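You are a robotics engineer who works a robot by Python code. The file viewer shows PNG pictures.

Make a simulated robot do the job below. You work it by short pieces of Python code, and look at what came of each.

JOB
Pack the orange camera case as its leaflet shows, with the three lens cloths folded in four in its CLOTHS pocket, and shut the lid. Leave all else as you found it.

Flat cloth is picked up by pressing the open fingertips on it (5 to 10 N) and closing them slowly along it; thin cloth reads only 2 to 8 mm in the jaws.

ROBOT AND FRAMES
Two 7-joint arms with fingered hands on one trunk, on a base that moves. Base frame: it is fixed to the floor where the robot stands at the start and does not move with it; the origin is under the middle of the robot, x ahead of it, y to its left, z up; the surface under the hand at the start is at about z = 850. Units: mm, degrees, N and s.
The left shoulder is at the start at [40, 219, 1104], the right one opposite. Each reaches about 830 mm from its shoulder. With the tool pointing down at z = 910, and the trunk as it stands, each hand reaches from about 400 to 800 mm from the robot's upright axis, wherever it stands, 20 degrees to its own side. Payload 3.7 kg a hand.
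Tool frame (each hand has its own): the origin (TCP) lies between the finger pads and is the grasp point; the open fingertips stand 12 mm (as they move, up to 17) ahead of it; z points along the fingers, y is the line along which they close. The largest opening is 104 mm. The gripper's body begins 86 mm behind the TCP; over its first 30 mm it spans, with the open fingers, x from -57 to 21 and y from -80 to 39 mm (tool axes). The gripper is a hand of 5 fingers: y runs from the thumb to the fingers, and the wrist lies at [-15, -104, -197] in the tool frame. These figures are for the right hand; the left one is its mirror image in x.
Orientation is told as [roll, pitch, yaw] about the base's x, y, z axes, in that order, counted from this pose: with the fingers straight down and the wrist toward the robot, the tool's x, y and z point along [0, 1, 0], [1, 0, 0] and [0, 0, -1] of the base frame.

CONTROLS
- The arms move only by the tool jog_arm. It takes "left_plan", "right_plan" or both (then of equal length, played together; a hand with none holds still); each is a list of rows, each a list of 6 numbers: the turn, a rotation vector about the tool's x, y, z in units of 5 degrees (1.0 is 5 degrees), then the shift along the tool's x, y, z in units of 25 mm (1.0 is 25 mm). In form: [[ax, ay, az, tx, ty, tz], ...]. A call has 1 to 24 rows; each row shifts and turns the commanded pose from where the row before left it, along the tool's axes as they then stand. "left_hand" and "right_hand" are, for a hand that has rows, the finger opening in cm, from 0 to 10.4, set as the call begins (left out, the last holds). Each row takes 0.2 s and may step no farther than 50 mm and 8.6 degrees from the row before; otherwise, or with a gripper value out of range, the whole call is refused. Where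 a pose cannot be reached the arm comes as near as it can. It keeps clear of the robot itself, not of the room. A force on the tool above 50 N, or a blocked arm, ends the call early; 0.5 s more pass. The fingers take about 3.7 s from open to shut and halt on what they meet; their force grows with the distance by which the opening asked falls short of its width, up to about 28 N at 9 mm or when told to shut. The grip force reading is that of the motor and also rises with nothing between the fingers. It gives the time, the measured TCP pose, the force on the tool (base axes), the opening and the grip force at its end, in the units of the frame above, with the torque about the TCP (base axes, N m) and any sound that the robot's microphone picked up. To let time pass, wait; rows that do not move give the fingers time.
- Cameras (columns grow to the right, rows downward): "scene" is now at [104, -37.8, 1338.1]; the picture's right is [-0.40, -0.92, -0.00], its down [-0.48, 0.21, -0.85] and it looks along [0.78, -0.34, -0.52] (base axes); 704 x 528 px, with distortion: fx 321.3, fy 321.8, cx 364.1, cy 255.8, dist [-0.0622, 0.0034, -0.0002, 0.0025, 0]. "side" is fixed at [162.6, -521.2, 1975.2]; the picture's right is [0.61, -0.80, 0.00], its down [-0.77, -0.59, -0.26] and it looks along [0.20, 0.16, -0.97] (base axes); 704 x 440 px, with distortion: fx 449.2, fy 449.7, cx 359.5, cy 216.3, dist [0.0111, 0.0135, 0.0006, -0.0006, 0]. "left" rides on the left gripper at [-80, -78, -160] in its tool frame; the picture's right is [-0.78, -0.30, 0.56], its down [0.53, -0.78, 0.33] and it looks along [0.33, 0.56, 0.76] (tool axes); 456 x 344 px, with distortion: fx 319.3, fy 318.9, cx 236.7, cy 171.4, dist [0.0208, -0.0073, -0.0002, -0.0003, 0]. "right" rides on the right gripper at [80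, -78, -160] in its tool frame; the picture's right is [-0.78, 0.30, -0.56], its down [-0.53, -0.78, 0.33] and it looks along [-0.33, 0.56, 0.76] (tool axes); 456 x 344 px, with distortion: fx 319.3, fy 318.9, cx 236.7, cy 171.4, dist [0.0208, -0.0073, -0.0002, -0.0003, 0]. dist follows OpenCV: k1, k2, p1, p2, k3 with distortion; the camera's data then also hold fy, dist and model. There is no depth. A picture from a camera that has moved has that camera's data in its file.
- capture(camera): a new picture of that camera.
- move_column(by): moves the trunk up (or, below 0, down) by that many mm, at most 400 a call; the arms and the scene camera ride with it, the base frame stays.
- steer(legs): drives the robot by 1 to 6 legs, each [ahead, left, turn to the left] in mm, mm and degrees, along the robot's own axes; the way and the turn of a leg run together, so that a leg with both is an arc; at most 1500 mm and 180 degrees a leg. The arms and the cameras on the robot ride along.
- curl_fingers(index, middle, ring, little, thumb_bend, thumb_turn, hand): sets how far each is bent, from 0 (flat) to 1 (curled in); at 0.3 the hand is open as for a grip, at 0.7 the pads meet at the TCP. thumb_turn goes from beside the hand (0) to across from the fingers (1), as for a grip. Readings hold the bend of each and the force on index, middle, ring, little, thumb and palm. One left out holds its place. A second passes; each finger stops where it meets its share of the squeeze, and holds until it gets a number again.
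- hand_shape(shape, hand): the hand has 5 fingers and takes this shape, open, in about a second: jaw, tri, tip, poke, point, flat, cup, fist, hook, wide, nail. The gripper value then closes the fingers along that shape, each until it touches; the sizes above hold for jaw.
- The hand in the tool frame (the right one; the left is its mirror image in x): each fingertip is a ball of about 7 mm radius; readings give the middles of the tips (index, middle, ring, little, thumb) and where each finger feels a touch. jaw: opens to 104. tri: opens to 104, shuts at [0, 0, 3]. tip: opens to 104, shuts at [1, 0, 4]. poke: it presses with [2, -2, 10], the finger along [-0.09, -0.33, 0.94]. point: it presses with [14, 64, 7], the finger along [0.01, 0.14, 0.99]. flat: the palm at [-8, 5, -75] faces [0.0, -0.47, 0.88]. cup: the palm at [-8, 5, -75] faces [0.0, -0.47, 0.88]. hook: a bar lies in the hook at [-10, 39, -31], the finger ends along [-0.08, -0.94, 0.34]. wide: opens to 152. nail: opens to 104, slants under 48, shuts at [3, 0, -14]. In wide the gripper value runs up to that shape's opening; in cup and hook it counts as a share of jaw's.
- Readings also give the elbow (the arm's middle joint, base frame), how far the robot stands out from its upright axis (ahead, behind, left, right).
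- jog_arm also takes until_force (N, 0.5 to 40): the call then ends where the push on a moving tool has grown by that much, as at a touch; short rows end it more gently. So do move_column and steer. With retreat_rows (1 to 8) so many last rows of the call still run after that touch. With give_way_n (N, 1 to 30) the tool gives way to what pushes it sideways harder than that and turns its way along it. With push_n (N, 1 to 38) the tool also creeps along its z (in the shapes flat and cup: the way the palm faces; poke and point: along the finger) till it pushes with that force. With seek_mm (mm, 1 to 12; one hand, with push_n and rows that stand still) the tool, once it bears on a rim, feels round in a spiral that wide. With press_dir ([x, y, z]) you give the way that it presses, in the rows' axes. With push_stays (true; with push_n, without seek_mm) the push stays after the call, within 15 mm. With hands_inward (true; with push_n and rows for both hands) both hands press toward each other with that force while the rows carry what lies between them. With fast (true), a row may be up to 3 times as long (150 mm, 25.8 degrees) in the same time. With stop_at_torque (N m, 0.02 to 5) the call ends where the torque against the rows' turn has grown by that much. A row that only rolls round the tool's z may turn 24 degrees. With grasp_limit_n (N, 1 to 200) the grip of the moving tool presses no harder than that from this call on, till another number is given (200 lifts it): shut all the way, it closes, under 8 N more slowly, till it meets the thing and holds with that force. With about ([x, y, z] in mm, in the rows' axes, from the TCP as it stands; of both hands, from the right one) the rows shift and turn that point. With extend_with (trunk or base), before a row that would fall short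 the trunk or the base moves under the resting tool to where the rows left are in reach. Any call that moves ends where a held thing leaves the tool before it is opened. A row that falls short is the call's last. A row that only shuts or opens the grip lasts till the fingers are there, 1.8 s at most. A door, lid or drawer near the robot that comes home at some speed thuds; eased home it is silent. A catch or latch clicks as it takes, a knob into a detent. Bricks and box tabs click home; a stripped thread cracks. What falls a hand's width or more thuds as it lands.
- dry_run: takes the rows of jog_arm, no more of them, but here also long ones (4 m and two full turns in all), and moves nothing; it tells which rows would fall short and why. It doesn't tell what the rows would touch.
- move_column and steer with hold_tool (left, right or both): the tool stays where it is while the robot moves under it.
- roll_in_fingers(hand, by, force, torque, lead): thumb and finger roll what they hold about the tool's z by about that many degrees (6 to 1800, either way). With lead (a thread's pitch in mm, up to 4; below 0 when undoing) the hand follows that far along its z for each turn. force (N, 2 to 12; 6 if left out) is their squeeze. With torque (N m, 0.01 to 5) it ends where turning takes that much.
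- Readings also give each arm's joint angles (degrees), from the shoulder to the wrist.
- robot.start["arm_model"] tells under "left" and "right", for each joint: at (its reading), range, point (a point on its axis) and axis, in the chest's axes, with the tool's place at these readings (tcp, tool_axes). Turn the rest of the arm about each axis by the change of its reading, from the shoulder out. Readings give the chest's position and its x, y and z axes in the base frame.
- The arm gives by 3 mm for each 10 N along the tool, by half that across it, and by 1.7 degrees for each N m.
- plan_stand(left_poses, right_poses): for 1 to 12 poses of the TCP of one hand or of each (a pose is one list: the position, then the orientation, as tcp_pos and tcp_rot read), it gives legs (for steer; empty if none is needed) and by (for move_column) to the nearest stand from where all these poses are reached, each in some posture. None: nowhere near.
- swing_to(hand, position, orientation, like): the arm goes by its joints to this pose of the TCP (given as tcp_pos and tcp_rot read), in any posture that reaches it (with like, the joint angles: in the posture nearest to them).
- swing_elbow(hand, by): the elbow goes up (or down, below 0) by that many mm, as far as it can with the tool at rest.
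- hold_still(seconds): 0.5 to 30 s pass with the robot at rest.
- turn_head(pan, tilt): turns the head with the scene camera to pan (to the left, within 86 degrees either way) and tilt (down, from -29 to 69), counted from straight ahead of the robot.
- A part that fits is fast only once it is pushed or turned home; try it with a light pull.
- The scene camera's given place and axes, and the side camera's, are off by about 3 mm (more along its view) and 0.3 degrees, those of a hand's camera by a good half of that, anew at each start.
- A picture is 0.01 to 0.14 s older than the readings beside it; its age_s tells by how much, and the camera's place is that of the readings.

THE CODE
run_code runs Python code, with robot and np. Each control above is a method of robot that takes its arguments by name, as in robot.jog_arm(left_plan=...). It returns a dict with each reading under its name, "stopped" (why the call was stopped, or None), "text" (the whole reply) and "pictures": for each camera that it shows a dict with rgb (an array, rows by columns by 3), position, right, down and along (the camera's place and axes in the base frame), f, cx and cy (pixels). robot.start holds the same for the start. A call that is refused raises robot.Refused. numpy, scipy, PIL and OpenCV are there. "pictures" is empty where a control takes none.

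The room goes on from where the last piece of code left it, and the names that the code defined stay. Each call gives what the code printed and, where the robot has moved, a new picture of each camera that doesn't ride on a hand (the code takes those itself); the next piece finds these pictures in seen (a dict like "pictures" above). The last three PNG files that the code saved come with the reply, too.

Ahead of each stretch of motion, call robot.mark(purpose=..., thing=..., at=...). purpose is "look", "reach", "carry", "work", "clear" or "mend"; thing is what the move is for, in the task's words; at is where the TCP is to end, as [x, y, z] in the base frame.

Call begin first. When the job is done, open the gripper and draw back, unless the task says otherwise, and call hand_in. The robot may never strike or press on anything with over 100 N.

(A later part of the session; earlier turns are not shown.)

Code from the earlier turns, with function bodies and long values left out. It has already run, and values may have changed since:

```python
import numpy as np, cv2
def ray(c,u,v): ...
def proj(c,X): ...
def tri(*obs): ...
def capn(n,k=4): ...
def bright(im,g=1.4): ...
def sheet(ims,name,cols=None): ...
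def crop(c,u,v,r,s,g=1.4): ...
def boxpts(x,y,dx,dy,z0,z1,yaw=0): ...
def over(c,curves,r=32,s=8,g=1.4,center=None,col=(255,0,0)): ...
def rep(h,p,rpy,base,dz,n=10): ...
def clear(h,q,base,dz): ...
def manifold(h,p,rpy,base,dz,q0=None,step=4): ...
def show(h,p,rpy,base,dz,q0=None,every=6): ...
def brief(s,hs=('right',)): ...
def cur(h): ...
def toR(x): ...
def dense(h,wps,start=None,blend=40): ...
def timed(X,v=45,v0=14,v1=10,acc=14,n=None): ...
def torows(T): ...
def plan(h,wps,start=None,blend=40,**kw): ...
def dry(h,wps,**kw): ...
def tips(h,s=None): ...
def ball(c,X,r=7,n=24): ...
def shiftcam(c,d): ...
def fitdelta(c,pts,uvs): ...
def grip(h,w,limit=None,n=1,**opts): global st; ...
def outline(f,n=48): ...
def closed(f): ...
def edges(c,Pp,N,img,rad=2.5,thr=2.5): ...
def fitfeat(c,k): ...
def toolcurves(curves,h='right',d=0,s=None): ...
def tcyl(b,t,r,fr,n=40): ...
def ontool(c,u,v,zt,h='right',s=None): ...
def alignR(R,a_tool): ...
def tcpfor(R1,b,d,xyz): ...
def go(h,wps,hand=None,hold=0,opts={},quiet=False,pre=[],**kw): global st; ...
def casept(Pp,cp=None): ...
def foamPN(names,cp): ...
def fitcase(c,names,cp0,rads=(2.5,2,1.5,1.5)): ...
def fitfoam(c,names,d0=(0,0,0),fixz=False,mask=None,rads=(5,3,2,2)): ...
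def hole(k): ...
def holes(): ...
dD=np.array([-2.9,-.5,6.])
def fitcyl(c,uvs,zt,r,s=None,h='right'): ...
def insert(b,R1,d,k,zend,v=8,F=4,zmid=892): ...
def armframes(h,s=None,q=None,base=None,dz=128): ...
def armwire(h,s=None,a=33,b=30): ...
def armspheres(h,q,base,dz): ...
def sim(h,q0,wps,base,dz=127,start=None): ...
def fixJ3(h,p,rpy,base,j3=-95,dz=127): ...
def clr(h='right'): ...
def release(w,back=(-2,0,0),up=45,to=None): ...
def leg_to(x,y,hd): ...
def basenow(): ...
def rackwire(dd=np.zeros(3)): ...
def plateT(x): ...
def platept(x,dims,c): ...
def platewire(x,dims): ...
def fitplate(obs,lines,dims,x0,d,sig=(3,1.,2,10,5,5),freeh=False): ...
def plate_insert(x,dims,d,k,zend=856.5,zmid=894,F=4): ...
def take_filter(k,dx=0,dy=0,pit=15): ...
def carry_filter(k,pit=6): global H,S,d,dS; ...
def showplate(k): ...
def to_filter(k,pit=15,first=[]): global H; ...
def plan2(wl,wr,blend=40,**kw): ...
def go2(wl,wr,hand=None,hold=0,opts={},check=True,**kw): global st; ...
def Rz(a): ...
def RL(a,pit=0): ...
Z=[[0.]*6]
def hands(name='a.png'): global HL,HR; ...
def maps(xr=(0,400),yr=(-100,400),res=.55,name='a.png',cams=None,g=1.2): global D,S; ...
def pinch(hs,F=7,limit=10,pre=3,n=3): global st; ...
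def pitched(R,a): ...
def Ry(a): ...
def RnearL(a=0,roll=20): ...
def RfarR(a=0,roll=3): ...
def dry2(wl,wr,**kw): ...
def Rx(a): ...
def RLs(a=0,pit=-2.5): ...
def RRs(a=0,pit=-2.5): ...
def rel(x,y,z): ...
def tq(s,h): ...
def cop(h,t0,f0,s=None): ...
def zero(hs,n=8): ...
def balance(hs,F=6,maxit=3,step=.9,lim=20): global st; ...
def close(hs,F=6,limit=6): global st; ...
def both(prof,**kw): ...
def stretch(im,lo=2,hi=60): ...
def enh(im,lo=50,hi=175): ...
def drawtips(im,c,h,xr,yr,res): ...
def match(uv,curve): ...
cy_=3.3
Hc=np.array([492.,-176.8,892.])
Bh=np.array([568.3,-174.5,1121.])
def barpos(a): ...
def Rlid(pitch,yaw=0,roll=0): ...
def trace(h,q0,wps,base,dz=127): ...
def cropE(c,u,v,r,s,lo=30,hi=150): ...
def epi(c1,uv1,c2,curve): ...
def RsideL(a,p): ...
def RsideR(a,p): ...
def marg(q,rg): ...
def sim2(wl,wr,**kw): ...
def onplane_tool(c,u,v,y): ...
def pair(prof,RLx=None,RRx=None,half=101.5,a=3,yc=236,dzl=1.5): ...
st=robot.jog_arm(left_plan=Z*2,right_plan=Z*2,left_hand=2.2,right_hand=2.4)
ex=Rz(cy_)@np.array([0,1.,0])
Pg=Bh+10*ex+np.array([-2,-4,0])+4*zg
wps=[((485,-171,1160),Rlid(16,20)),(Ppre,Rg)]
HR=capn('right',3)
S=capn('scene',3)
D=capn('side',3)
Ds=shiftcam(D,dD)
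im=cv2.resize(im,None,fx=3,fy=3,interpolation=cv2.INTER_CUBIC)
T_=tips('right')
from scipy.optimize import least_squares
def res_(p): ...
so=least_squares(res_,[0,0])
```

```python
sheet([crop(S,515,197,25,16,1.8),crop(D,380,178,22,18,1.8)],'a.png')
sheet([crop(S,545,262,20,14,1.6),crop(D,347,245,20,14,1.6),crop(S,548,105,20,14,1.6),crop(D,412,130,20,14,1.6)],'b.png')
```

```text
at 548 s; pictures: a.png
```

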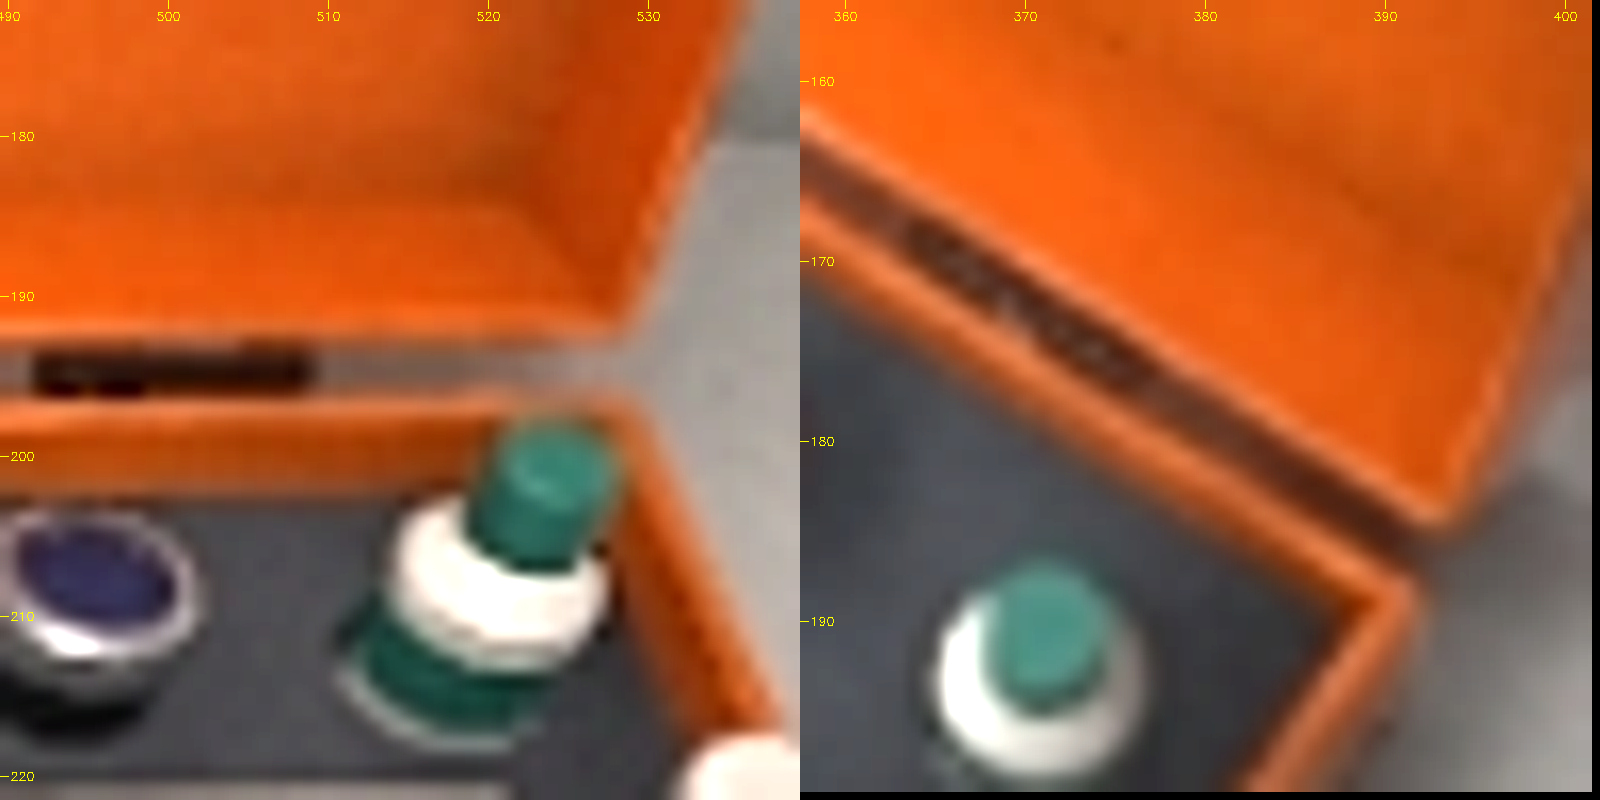

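View /workdir/runs/start0/b.png

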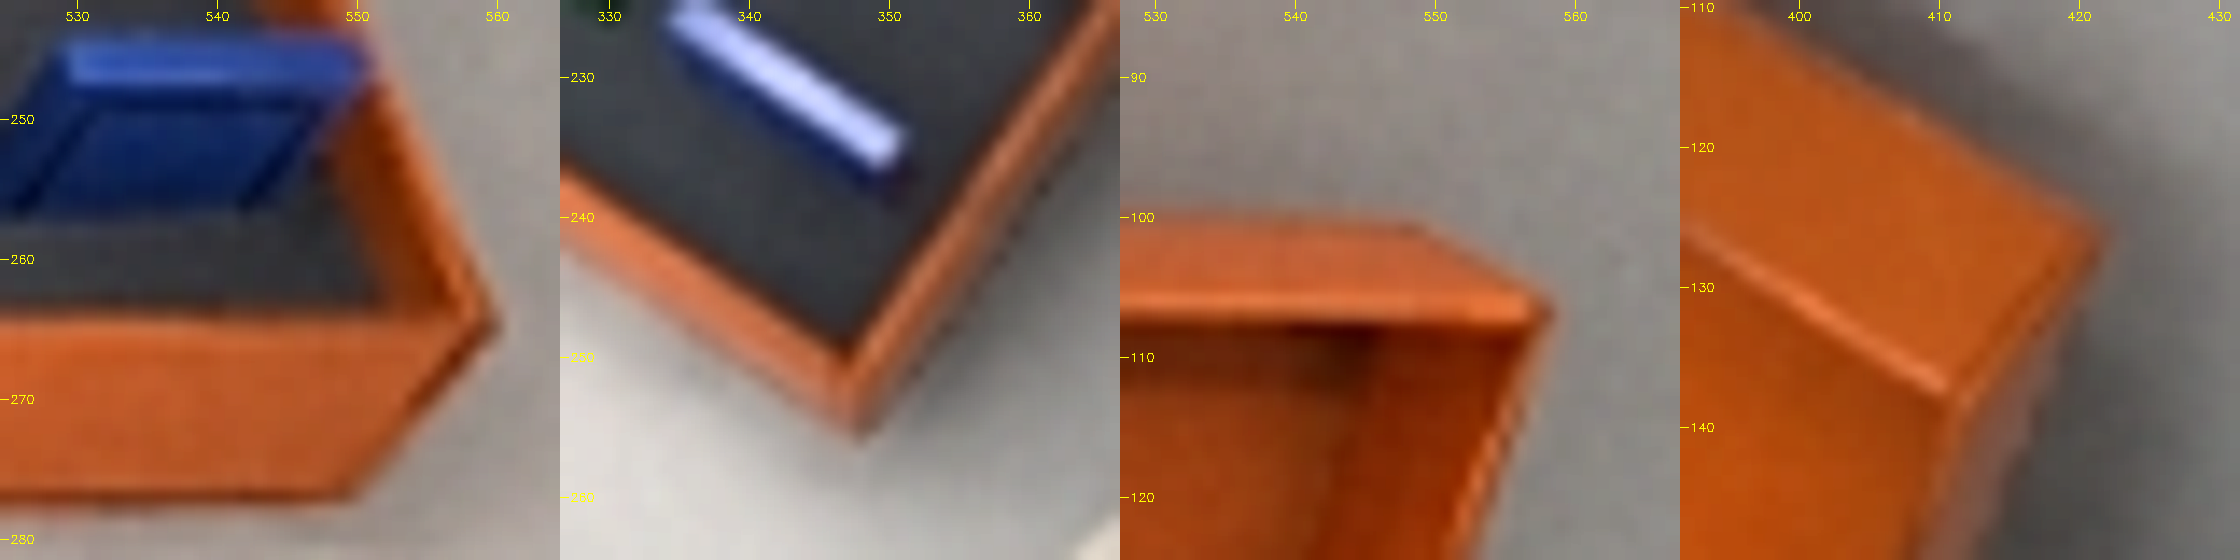

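```python
pts={'back rim':((529.5,196.3),(392.3,188)),'lid back edge':((528.8,193),(393.7,185.3)),'barrel R':((509,194.6),(377,176.5)),'barrel L':((491.7,194.7),(363.7,168.3)),
'front rim':((560.3,264.8),(347.3,253.3)),'front foot':((550,277.3),(348,256.3)),'lid front rim':((558.7,106.3),(411.5,138.5)),'lid front top':((549,100.8),(422.3,126)),'handle foot R':((488.8,101.3),(363.5,99))}
Q={}
for k,(a,b) in pts.items():
    X,e=tri((S,*a),(Ds,*b));Q[k]=X;print(k,X.round(1),e,(Rz(-cy_)@(X-Hc)).round(1))
def res2(p):
    B=Bh+np.array([p[0],0,p[1]]);r=[]
    for c,pts in ((S,[(455,86),(480,86.1)]),(Ds,[(340,74.6),(355,84)])):
        for u,v in pts:
            o,d=ray(c,u,v);n=np.cross(d,ex);n/=np.linalg.norm(n);r.append(n@(B-o))
    return r
so2=least_squares(res2,[0,0]);print('bar',so2.x,np.round(so2.fun,1),Rz(-cy_)@(Bh+[so2.x[0],0,so2.x[1]]-Hc))
```

```text
back rim [ 497.5 -369.3  899.3] [0.0, 0.0] [  -5.6 -192.5    7.3]
lid back edge [ 504.5 -368.2  903. ] [0.3, 0.3] [   1.4 -191.8   11. ]
barrel R [ 498.9 -319.7  900.4] [0.7, 0.7] [  -1.3 -143.1    8.4]
barrel L [ 497.1 -278.4  899.1] [1.5, 1.5] [  -0.8 -101.8    7.1]
front rim [ 297.1 -380.   900.1] [1.5, 1.5] [-206.3 -191.6    8.1]
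front foot [ 297.4 -380.4  852.9] [0.7, 0.7] [-206.  -192.1  -39.1]
lid front rim [ 549.9 -364.1 1098.6] [0.5, 0.5] [  47.  -190.3  206.6]
lid front top [ 593.5 -363.5 1086.6] [0.6, 0.6] [  90.5 -192.2  194.6]
handle foot R [ 564.3 -224.9 1094.7] [0.6, 0.6] [ 69.4 -52.2 202.7]
bar [-1.4  2.6] [ 0.1 -0.1 -0.3  0.3] [ 74.9  -2.  231.6]
at 548 s; pictures: none, as the robot has not moved
```

```python
Hn=Hc+Rz(cy_)@np.array([-1,0,8.]);Bn=Bh+np.array([-1.4,0,2.6])
corr=np.zeros(3)
def lidpose(a,extra=0):
    f=min(a/103.6,1);off=(1-f)*np.array([-6.2,-4.5,-.7])+f*np.array([-3,-5,-2.])
    R=Rlid(20+.35*a);B=Hn+Rz(cy_)@Ry(-a)@Rz(-cy_)@(Bn-Hn)
    return B+off+10*ex+4*R[:,2]+corr,R
Pg,Rg=lidpose(0);print(Pg,lidpose(103.6)[0])
go('right',[(Pg-22*Rg[:,2],Rg),(Pg,Rg)],hand=2.6,v=14,v1=6,blend=10)
print(st['right_ft_force']);F0=np.array(st['right_ft_force'])
HR=capn('right',2);S=capn('scene',2)
sheet([crop(HR,220,225,75,6,1.5),crop(S,470,85,32,14,1.5)],'a.png')
```

```text
[ 561.5 -168.9 1119.1] [ 256.1 -187.2  917. ]
t 549.5 stopped: None base [-173.8, 5.2, 1.9] chest [-169.6, 4.2, 1230.9]
  right [561.3, -168.8, 1119.4] [0.2, -20.1, 3.3] F [0.0, 0.0, 0.5] open 26.4 grip 0.1 
    q [84.1, 32.5, -71.4, 71.0, 44.6, -56.6, 42.5] el [157.0, -358.0, 1208.9] ff [0.1, 0.0, 0.0, 0.0, 0.0, 0.0]
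   ["right joints allow a turn about the tool's z of: [80.0, -70.0]"]
   err [-0.2  0.1  0.3] 4 rows
[0.0, 0.0, 0.5]
at 549 s; pictures: scene, side, a.png
```

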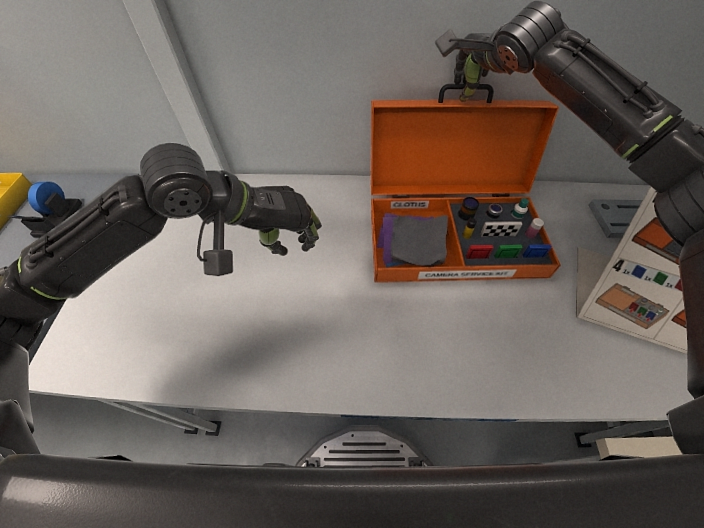

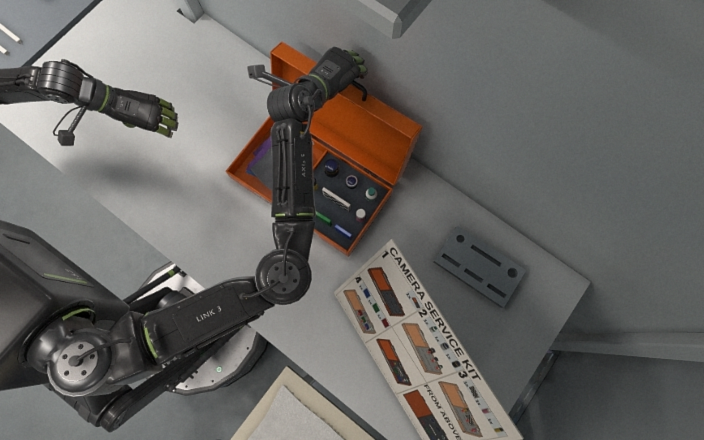

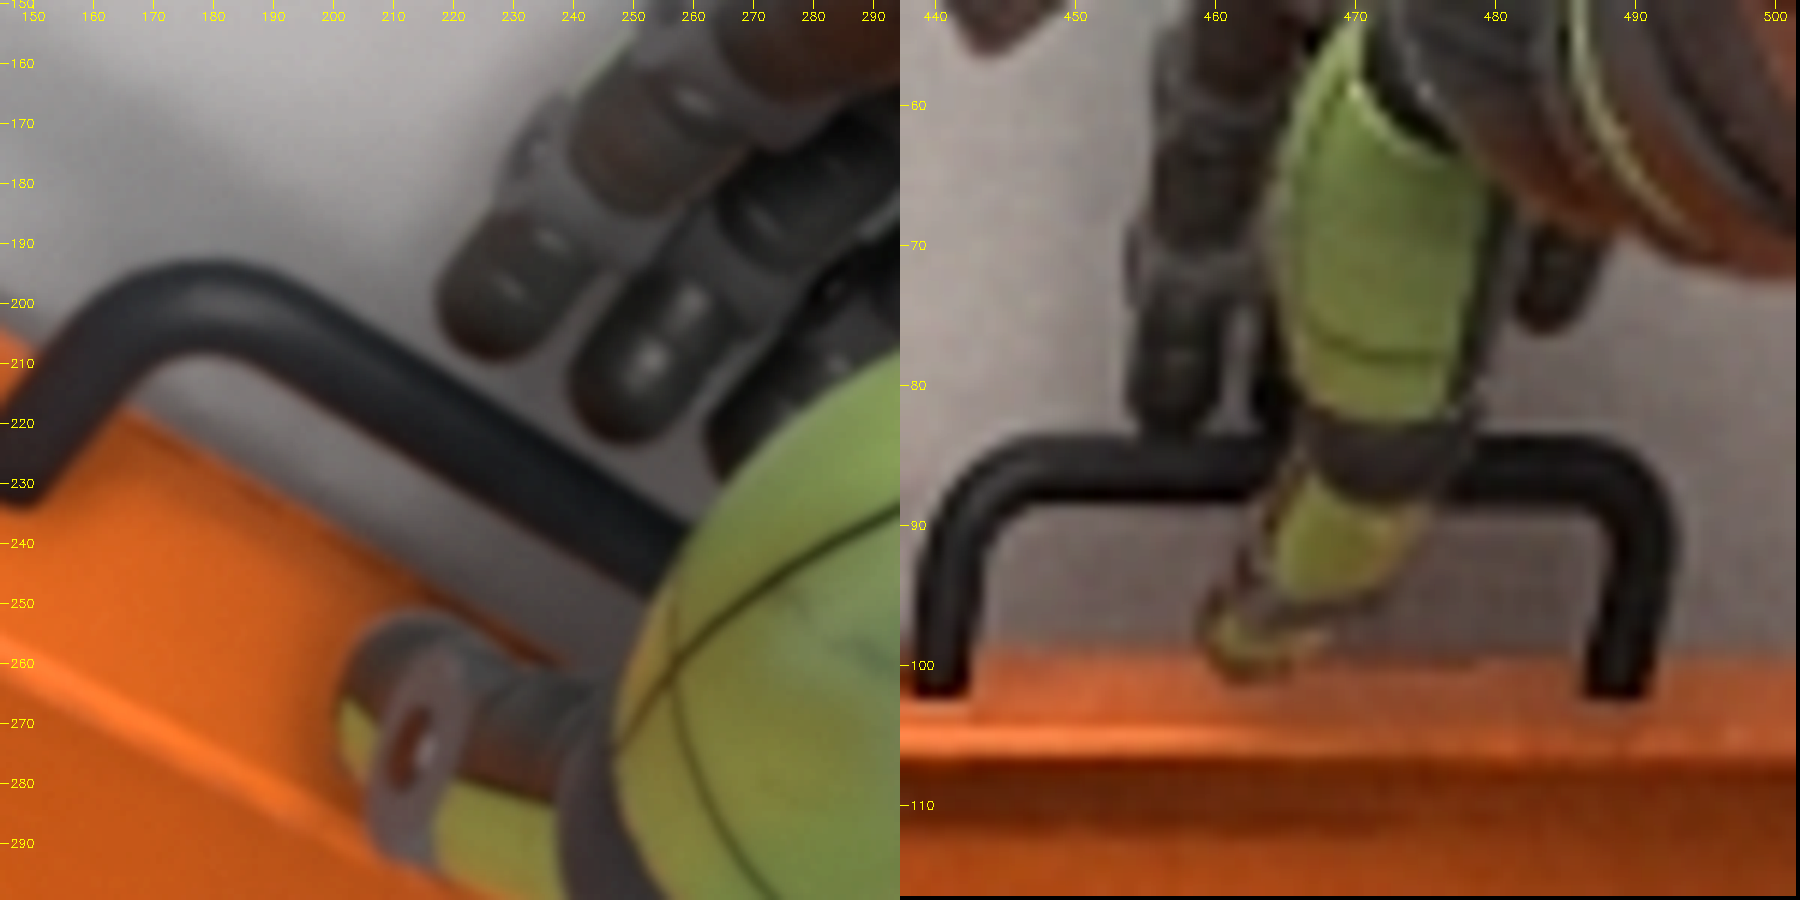

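```python
robot.mark(purpose='work',thing="the case's lid, shut by its handle",at=[float(x) for x in lidpose(103.6)[0]])
st=robot.jog_arm(right_plan=Z*2,right_hand=0,grasp_limit_n=6);brief(st);print(st['right_fingertips'],st['right_torque'])
HR=capn('right',2);S=capn('scene',2)
sheet([crop(HR,220,225,75,6,1.5),crop(S,470,85,32,14,1.5)],'a.png')
```

```text
t 551.5 stopped: None base [-173.8, 5.2, 1.9] chest [-169.3, 4.2, 1230.9]
  right [561.7, -168.7, 1119.8] [0.2, -20.2, 3.4] F [1.5, -0.1, 1.0] open 7.2 grip 6.5 
    q [84.1, 32.5, -71.4, 71.0, 44.6, -56.6, 42.4] el [157.0, -358.0, 1208.9] ff [3.9, 2.4, 0.8, 0.0, 5.0, 0.1]
   ["right joints allow a turn about the tool's z of: [80.0, -70.0]"]
[[6.1, 12.9, 3.8], [-11.1, 12.6, 4.1], [-27.5, 12.6, -0.1], [-42.0, 8.1, -11.9], [0.0, -8.1, 2.5]] [-0.05, -0.04, -0.01]
at 552 s; pictures: scene, side, a.png
```

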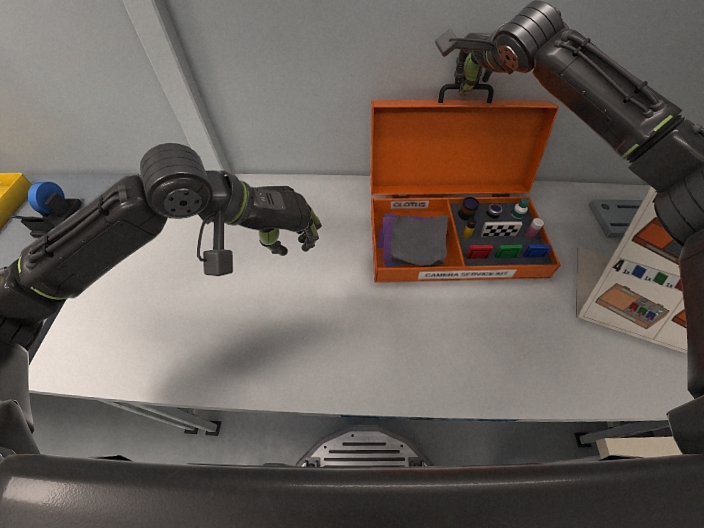

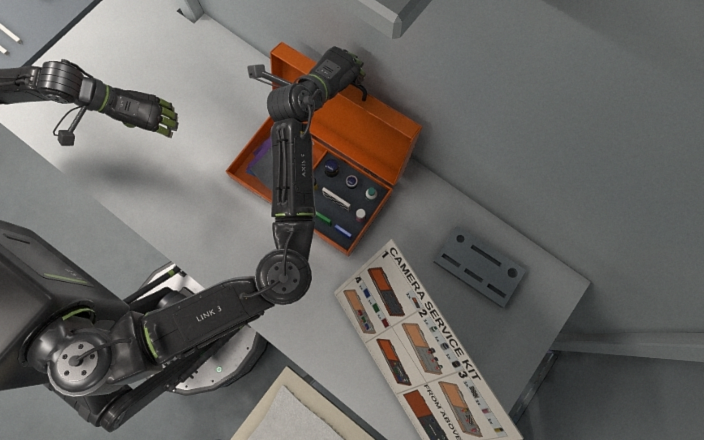

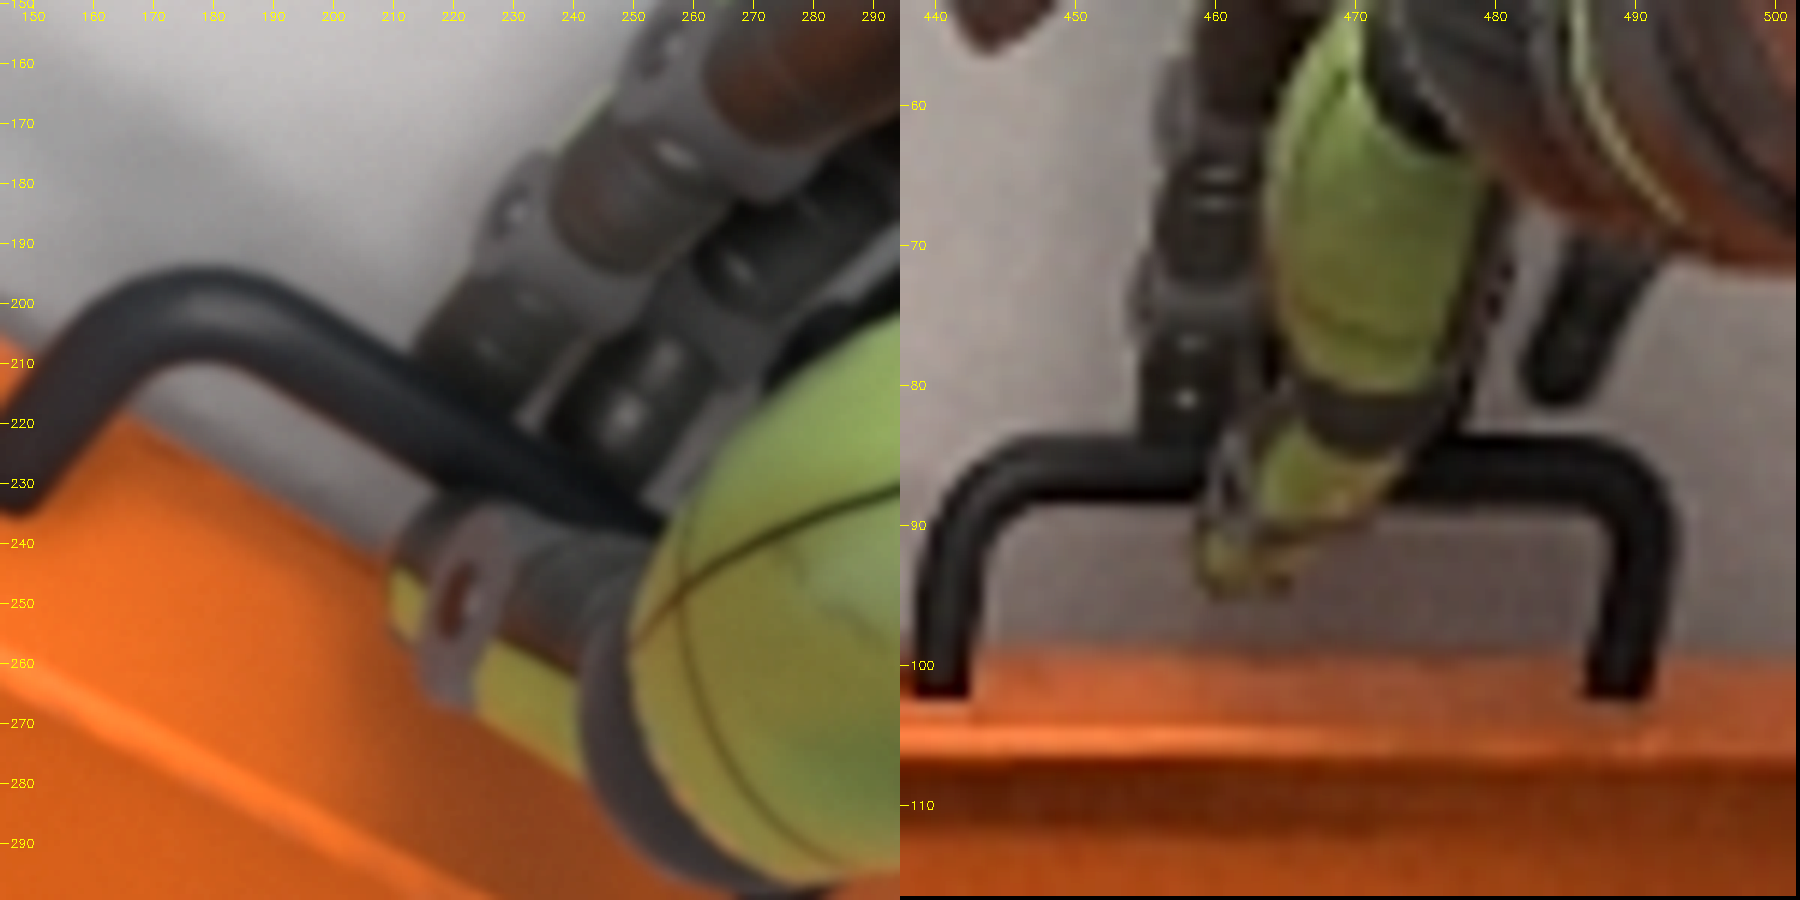

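```python
def arc(a0,a1,step=3,**kw):
    global st
    n=max(1,int(round(abs(a1-a0)/step)))
    T=[cur('right')]+[lidpose(a) for a in np.linspace(a0,a1,n+1)[1:]]
    st=robot.jog_arm(right_plan=torows(T),**kw);brief(st);print(st['right_fingertips'],st['right_torque'],'err',np.array(st['right_tcp_pos'])-T[-1][0])
Dprev=capn('side',2)
T=[cur('right')]+[lidpose(a) for a in np.linspace(0,103.6,24)[1:]]
print(robot.dry_run(right_plan=torows(T))['text'])
arc(0,10,1.25,until_force=8)
HR=capn('right',2);D=capn('side',2)
sheet([crop(HR,220,225,75,5,1.5),crop(Dprev,360,215,50,7,1.5),crop(D,360,215,50,7,1.5)],'a.png')
```

```text
every row is in reach
right fingertips at the last pose, as now bent (base frame): [[266.0, -178.0, 926.0], [267.0, -195.0, 926.0], [264.0, -211.0, 928.0], [252.0, -227.0, 930.0], [254.0, -185.0, 909.0]]
t 553.6 stopped: None base [-173.8, 5.2, 1.9] chest [-170.4, 4.5, 1229.8]
  right [521.9, -170.6, 1130.2] [-0.2, -23.5, 3.1] F [1.0, 0.0, 2.9] open 7.2 grip 5.5 
    q [83.5, 39.6, -72.3, 86.3, 39.4, -60.4, 51.5] el [137.0, -391.0, 1206.9] ff [4.1, 2.7, 1.0, 0.1, 5.0, 0.0]
   ["right joints allow a turn about the tool's z of: [110.0, -90.0]"]
[[6.1, 12.9, 3.8], [-11.1, 12.6, 4.1], [-26.7, 12.0, -0.4], [-42.0, 8.1, -11.9], [0.0, -8.1, 2.5]] [-0.06, -0.1, -0.03] err [-0.2  0.7  1.3]
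at 554 s; pictures: scene, side
```

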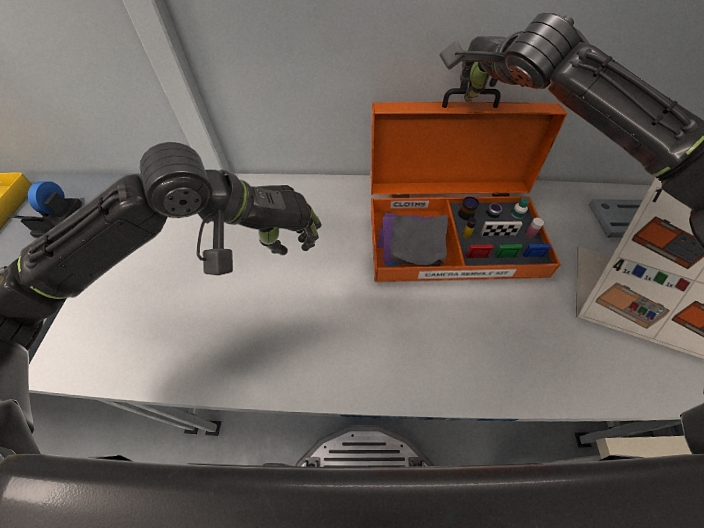

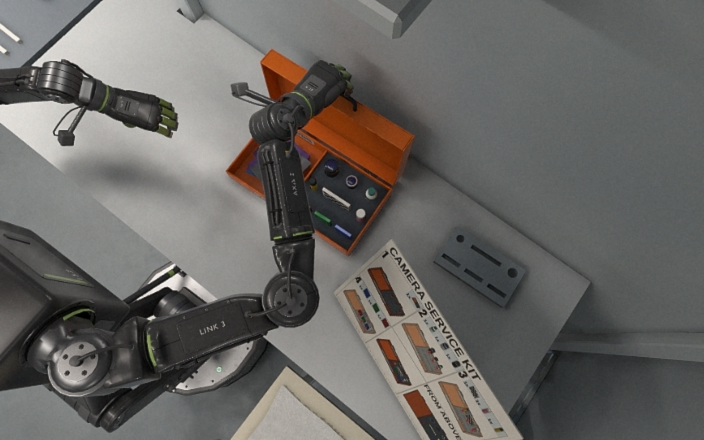

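```python
corr=np.array([0,0,1.5])
arc(10,58,4.4)
HR=capn('right',2);D=capn('side',2);S=capn('scene',2)
sheet([crop(HR,220,225,75,5,1.5),crop(D,360,215,50,7,1.5),crop(S,480,220,110,3,1.5)],'a.png')
```

```text
t 556.2 stopped: None base [-173.8, 5.2, 1.9] chest [-171.0, 4.5, 1230.0]
  right [339.1, -181.5, 1078.7] [0.2, -40.5, 3.1] F [-1.5, 2.2, -0.7] open 5.6 grip 6.2 
    q [60.9, 63.4, -74.3, 136.3, -2.5, -70.8, 83.7] el [27.1, -483.0, 1158.2] ff [2.1, 1.2, 0.6, 0.0, 5.3, 0.0]
   ["right joints allow a turn about the tool's z of: [50.0, -50.0]"]
[[6.0, 11.5, 5.0], [-11.5, 12.0, 3.6], [-27.7, 13.4, -0.6], [-42.0, 8.1, -11.9], [1.8, -9.3, 3.1]] [-0.01, -0.06, 0.01] err [-0.5  0.6 -1.2]
at 556 s; pictures: scene, side
```

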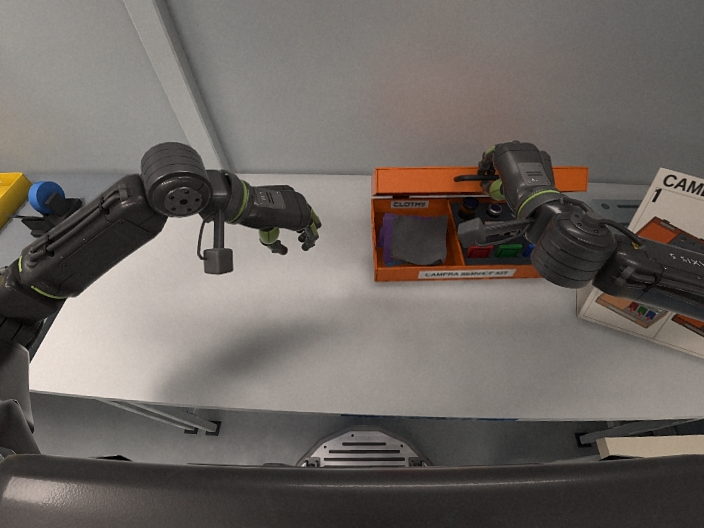

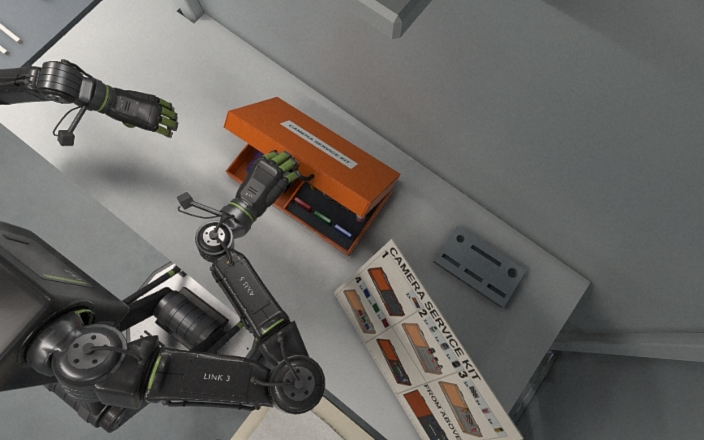

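View /workdir/runs/start0/a.png

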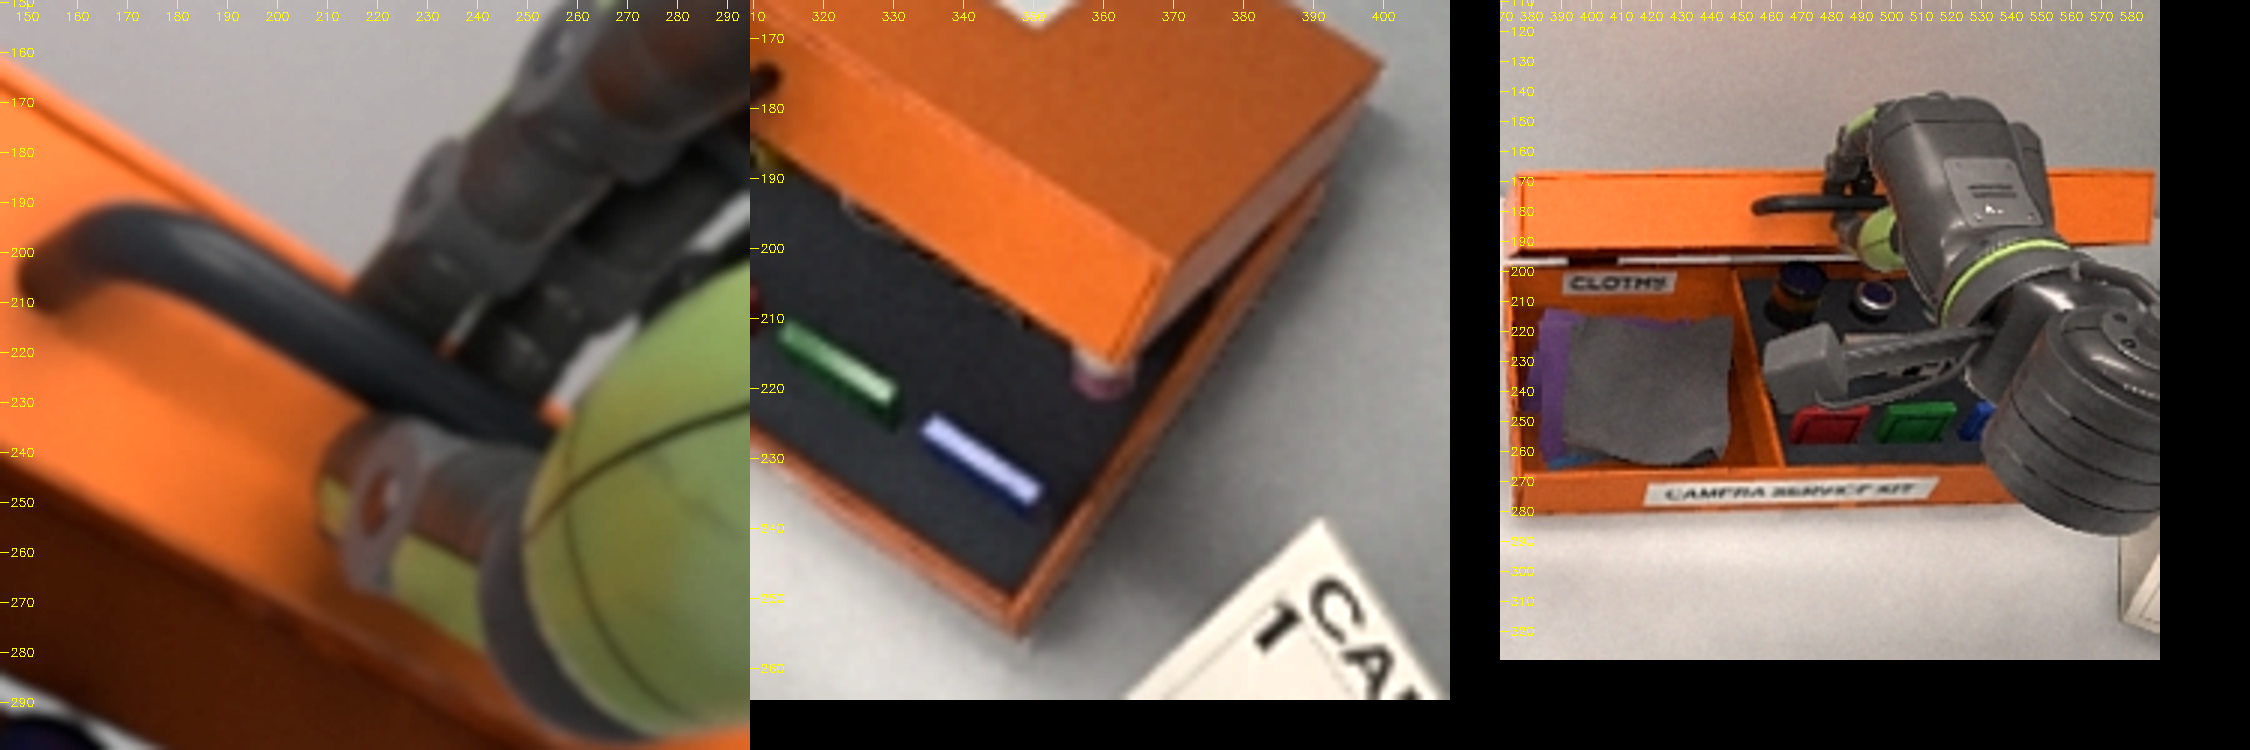

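```python
corr=np.array([0,2,1.0])
arc(58,96,3.8)
F1=np.array(st['right_ft_force'])
if not st['stopped'] and np.linalg.norm(F1)<7 and st['right_opening']>3:
    arc(96,105,1.0,until_force=4)
HR=capn('right',2);D=capn('side',2);S=capn('scene',2);HL=capn('left',2)
sheet([cv2.resize(bright(c['rgb'],1.3),None,fx=2,fy=2,interpolation=cv2.INTER_CUBIC) for c in (HL,HR)],'b.png')
```

```text
t 558.6 stopped: None base [-173.8, 5.2, 1.9] chest [-171.1, 3.8, 1230.8]
  right [260.7, -185.2, 948.6] [-0.1, -53.2, 3.5] F [0.5, 1.1, -2.2] open 5.6 grip 5.9 
    q [32.4, 61.6, -88.6, 129.5, -59.2, -76.3, 108.4] el [-25.1, -479.1, 1089.1] ff [1.7, 1.1, 0.6, 0.1, 4.8, 0.0]
   ["right joints allow a turn about the tool's z of: [140.0, -80.0]"]
[[6.3, 9.5, 3.7], [-11.0, 10.8, 4.1], [-26.3, 12.8, -0.2], [-42.0, 8.1, -11.9], [0.0, -8.2, 2.2]] [-0.02, -0.01, -0.03] err [ 0.1 -0.3 -0.2]
t 560.7 stopped: stopped in row 8 (right hand): the force on the tool changed by as much as was asked; the commanded pose now lies on the row's line, as far along as the tool got base [-173.8, 5.1, 1.9] chest [-171.3, 4.1, 1229.4]
  right [256.6, -185.1, 925.3] [-0.3, -56.1, 3.5] F [0.4, 0.6, 0.7] open 5.6 grip 5.8 
    q [30.6, 59.0, -91.1, 123.9, -66.0, -78.5, 113.0] el [-24.1, -472.0, 1074.9] ff [1.7, 1.3, 1.4, 1.3, 4.0, 0.0]
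   ["right joints allow a turn about the tool's z of: [160.0, -80.0]", "stopped in row 8 (right hand): the force on the tool changed by as much as was asked; the commanded pose now lies on the row's line, as far along as the tool got"]
[[6.0, 11.0, 3.9], [-11.0, 10.8, 4.1], [-26.3, 12.8, -0.2], [-41.9, 9.2, -11.4], [-0.2, -6.5, 2.1]] [-0.09, 0.0, -0.03] err [ 1.   0.2 13. ]
at 561 s; pictures: scene, side, b.png
```

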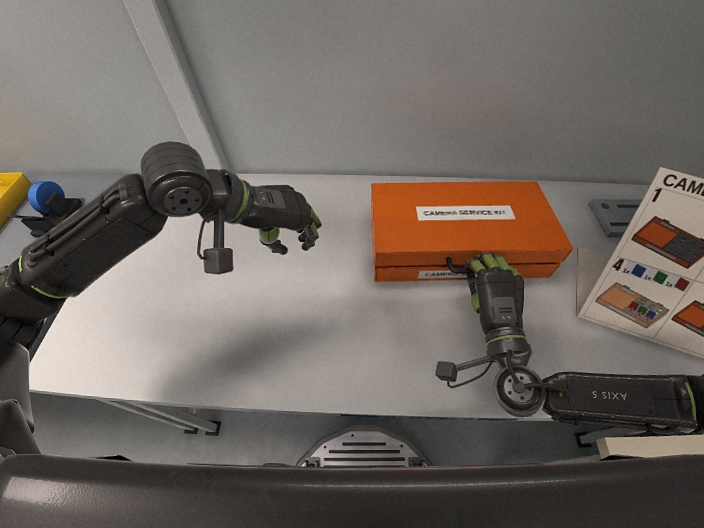

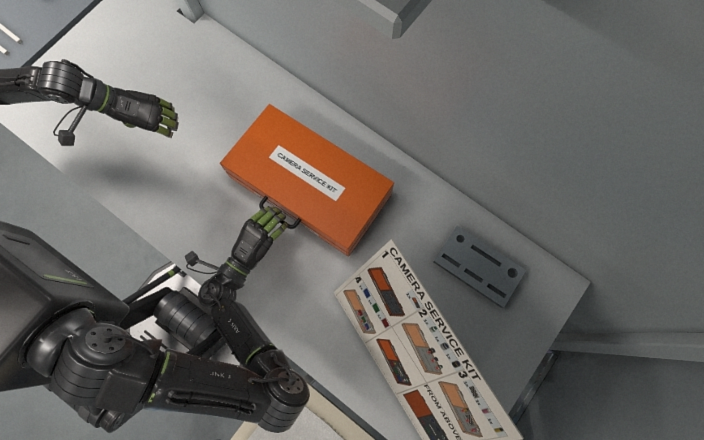

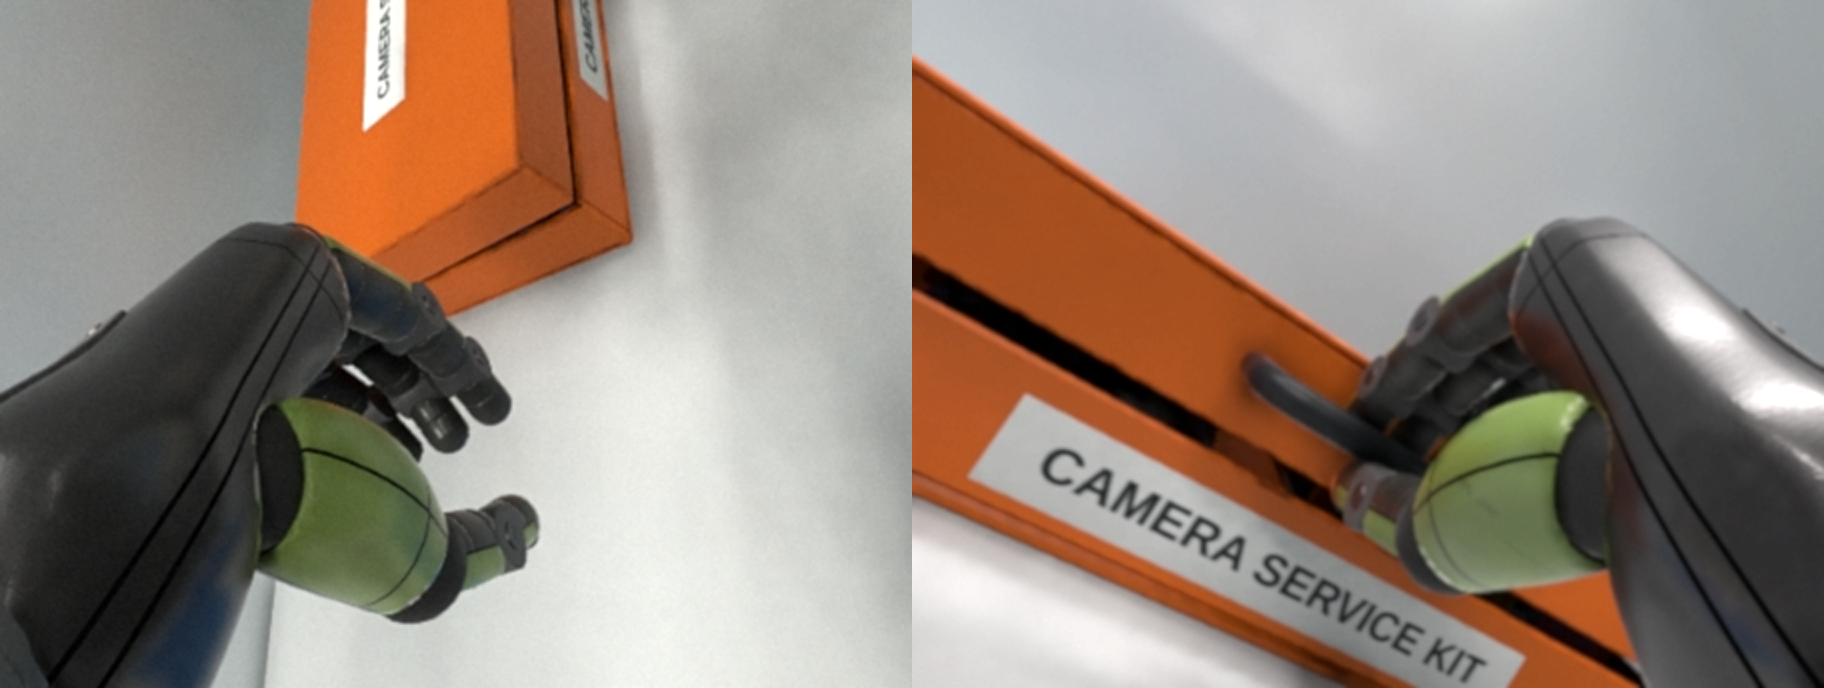

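```python
Ds=shiftcam(D,dD)
for k,(a,b) in {'bottle':((524,200.5),(371.2,190.3)),'black lens':((470,202.3),(330.8,165.5)),'silver':((495,207),(351,180.3)),'pink':((538,221.3),(360.2,213)),'card':((521.5,222.3),(349.5,205)),'blue':((550,246),(350.5,235)),'back rim':((529.5,196),(392.3,188)),'front rim':((560,264.5),(347.3,253.3))}.items():
    X,e=tri((S,*a),(Ds,*b));print(k,X.round(1),e,(Rz(-cy_)@(X-Hn)).round(1))
sheet([cropE(HR,170,215,70,7,0,120),crop(HL,255,110,60,8,1.5)],'a.png')
sheet([cropE(HR,60,160,60,8,0,80),cropE(HR,310,300,44,10,0,100)],'b.png')
print(st['text'])
```

```text
bottle [ 453.4 -334.7  924.9] [0.4, 0.4] [ -46.7 -155.4   24.9]
black lens [ 446.2 -212.7  919.9] [1.2, 1.2] [-46.8 -33.2  19.9]
silver [ 449.4 -274.3  905.1] [0.6, 0.6] [-47.2 -94.9   5.1]
pink [ 390.5 -348.3  925.7] [0.4, 0.4] [-110.2 -165.4   25.7]
card [ 391.6 -314.5  920.2] [0.1, 0.1] [-107.2 -131.7   20.2]
blue [ 333.9 -361.8  914.4] [0.5, 0.5] [-167.5 -175.6   14.4]
back rim [ 497.2 -369.5  899.1] [0.3, 0.3] [  -4.9 -192.7   -0.9]
front rim [ 297.  -380.   899.1] [1.3, 1.3] [-205.4 -191.6   -0.9]
time_s: 560.7
left_tcp_pos: [250.4, 140.6, 1000.7]
left_tcp_rot: [10.1, 0.0, -65.1]
left_ft_force: [0.0, -0.3, 0.3]
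left_torque: [0.07, 0.01, 0.02]
left_opening: 20.8
left_grasp_force: 0.0
left_shape: jaw
left_bend: [0.61, 0.62, 0.61, 0.61, 0.62, 1.0]
left_finger forces: [0.0, 0.0, 0.0, 0.0, 0.1, 0.0]
left_fingertips: [[-6.3, 17.9, 4.2], [11.4, 18.2, 4.4], [28.0, 19.4, -0.8], [43.2, 20.8, -12.1], [0.9, -18.3, 3.2]]
left_joint angles: [52.9, 48.9, -51.7, 122.4, 68.4, -71.4, -8.0]
left_elbow: [32.9, 460.0, 1107.0]
right_tcp_pos: [256.6, -185.1, 925.3]
right_tcp_rot: [-0.3, -56.1, 3.5]
right_ft_force: [0.4, 0.6, 0.7]
right_torque: [-0.09, 0.0, -0.03]
right_opening: 5.6
right_grasp_force: 5.8
right_shape: jaw
right_bend: [0.67, 0.67, 0.66, 0.7, 0.72, 1.0]
right_finger forces: [1.7, 1.3, 1.4, 1.3, 4.0, 0.0]
right_fingertips: [[6.0, 11.0, 3.9], [-11.0, 10.8, 4.1], [-26.3, 12.8, -0.2], [-41.9, 9.2, -11.4], [-0.2, -6.5, 2.1]]
right_touch: [[6.0, 6.5, -1.0], [-11.0, 6.5, -0.5], [-27.1, 9.0, -2.9], [-45.7, 7.0, -5.8], [-0.8, -0.9, -2.1]]
right_joint angles: [30.6, 59.0, -91.1, 123.9, -66.0, -78.5, 113.0]
right_elbow: [-24.1, -472.0, 1074.9]
right joints allow a turn about the tool's z of: [160.0, -80.0]
trunk travel left (down, up): [-467.0, 4.0]
robot x, y, heading: [-173.8, 5.1, 1.9]
stands out: [490.0, 290.0, 520.0, 540.0]
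chest position: [-171.3, 4.1, 1229.4]
chest axes: [[0.9993, 0.0369, -0.0018], [-0.0369, 0.9993, 0.0001], [0.0018, 0.0, 1.0]]
head pan, tilt: [-0.1, 54.1]
stopped in row 8 (right hand): the force on the tool changed by as much as was asked; the commanded pose now lies on the row's line, as far along as the tool got
at 561 s; pictures: a.png, b.png
```

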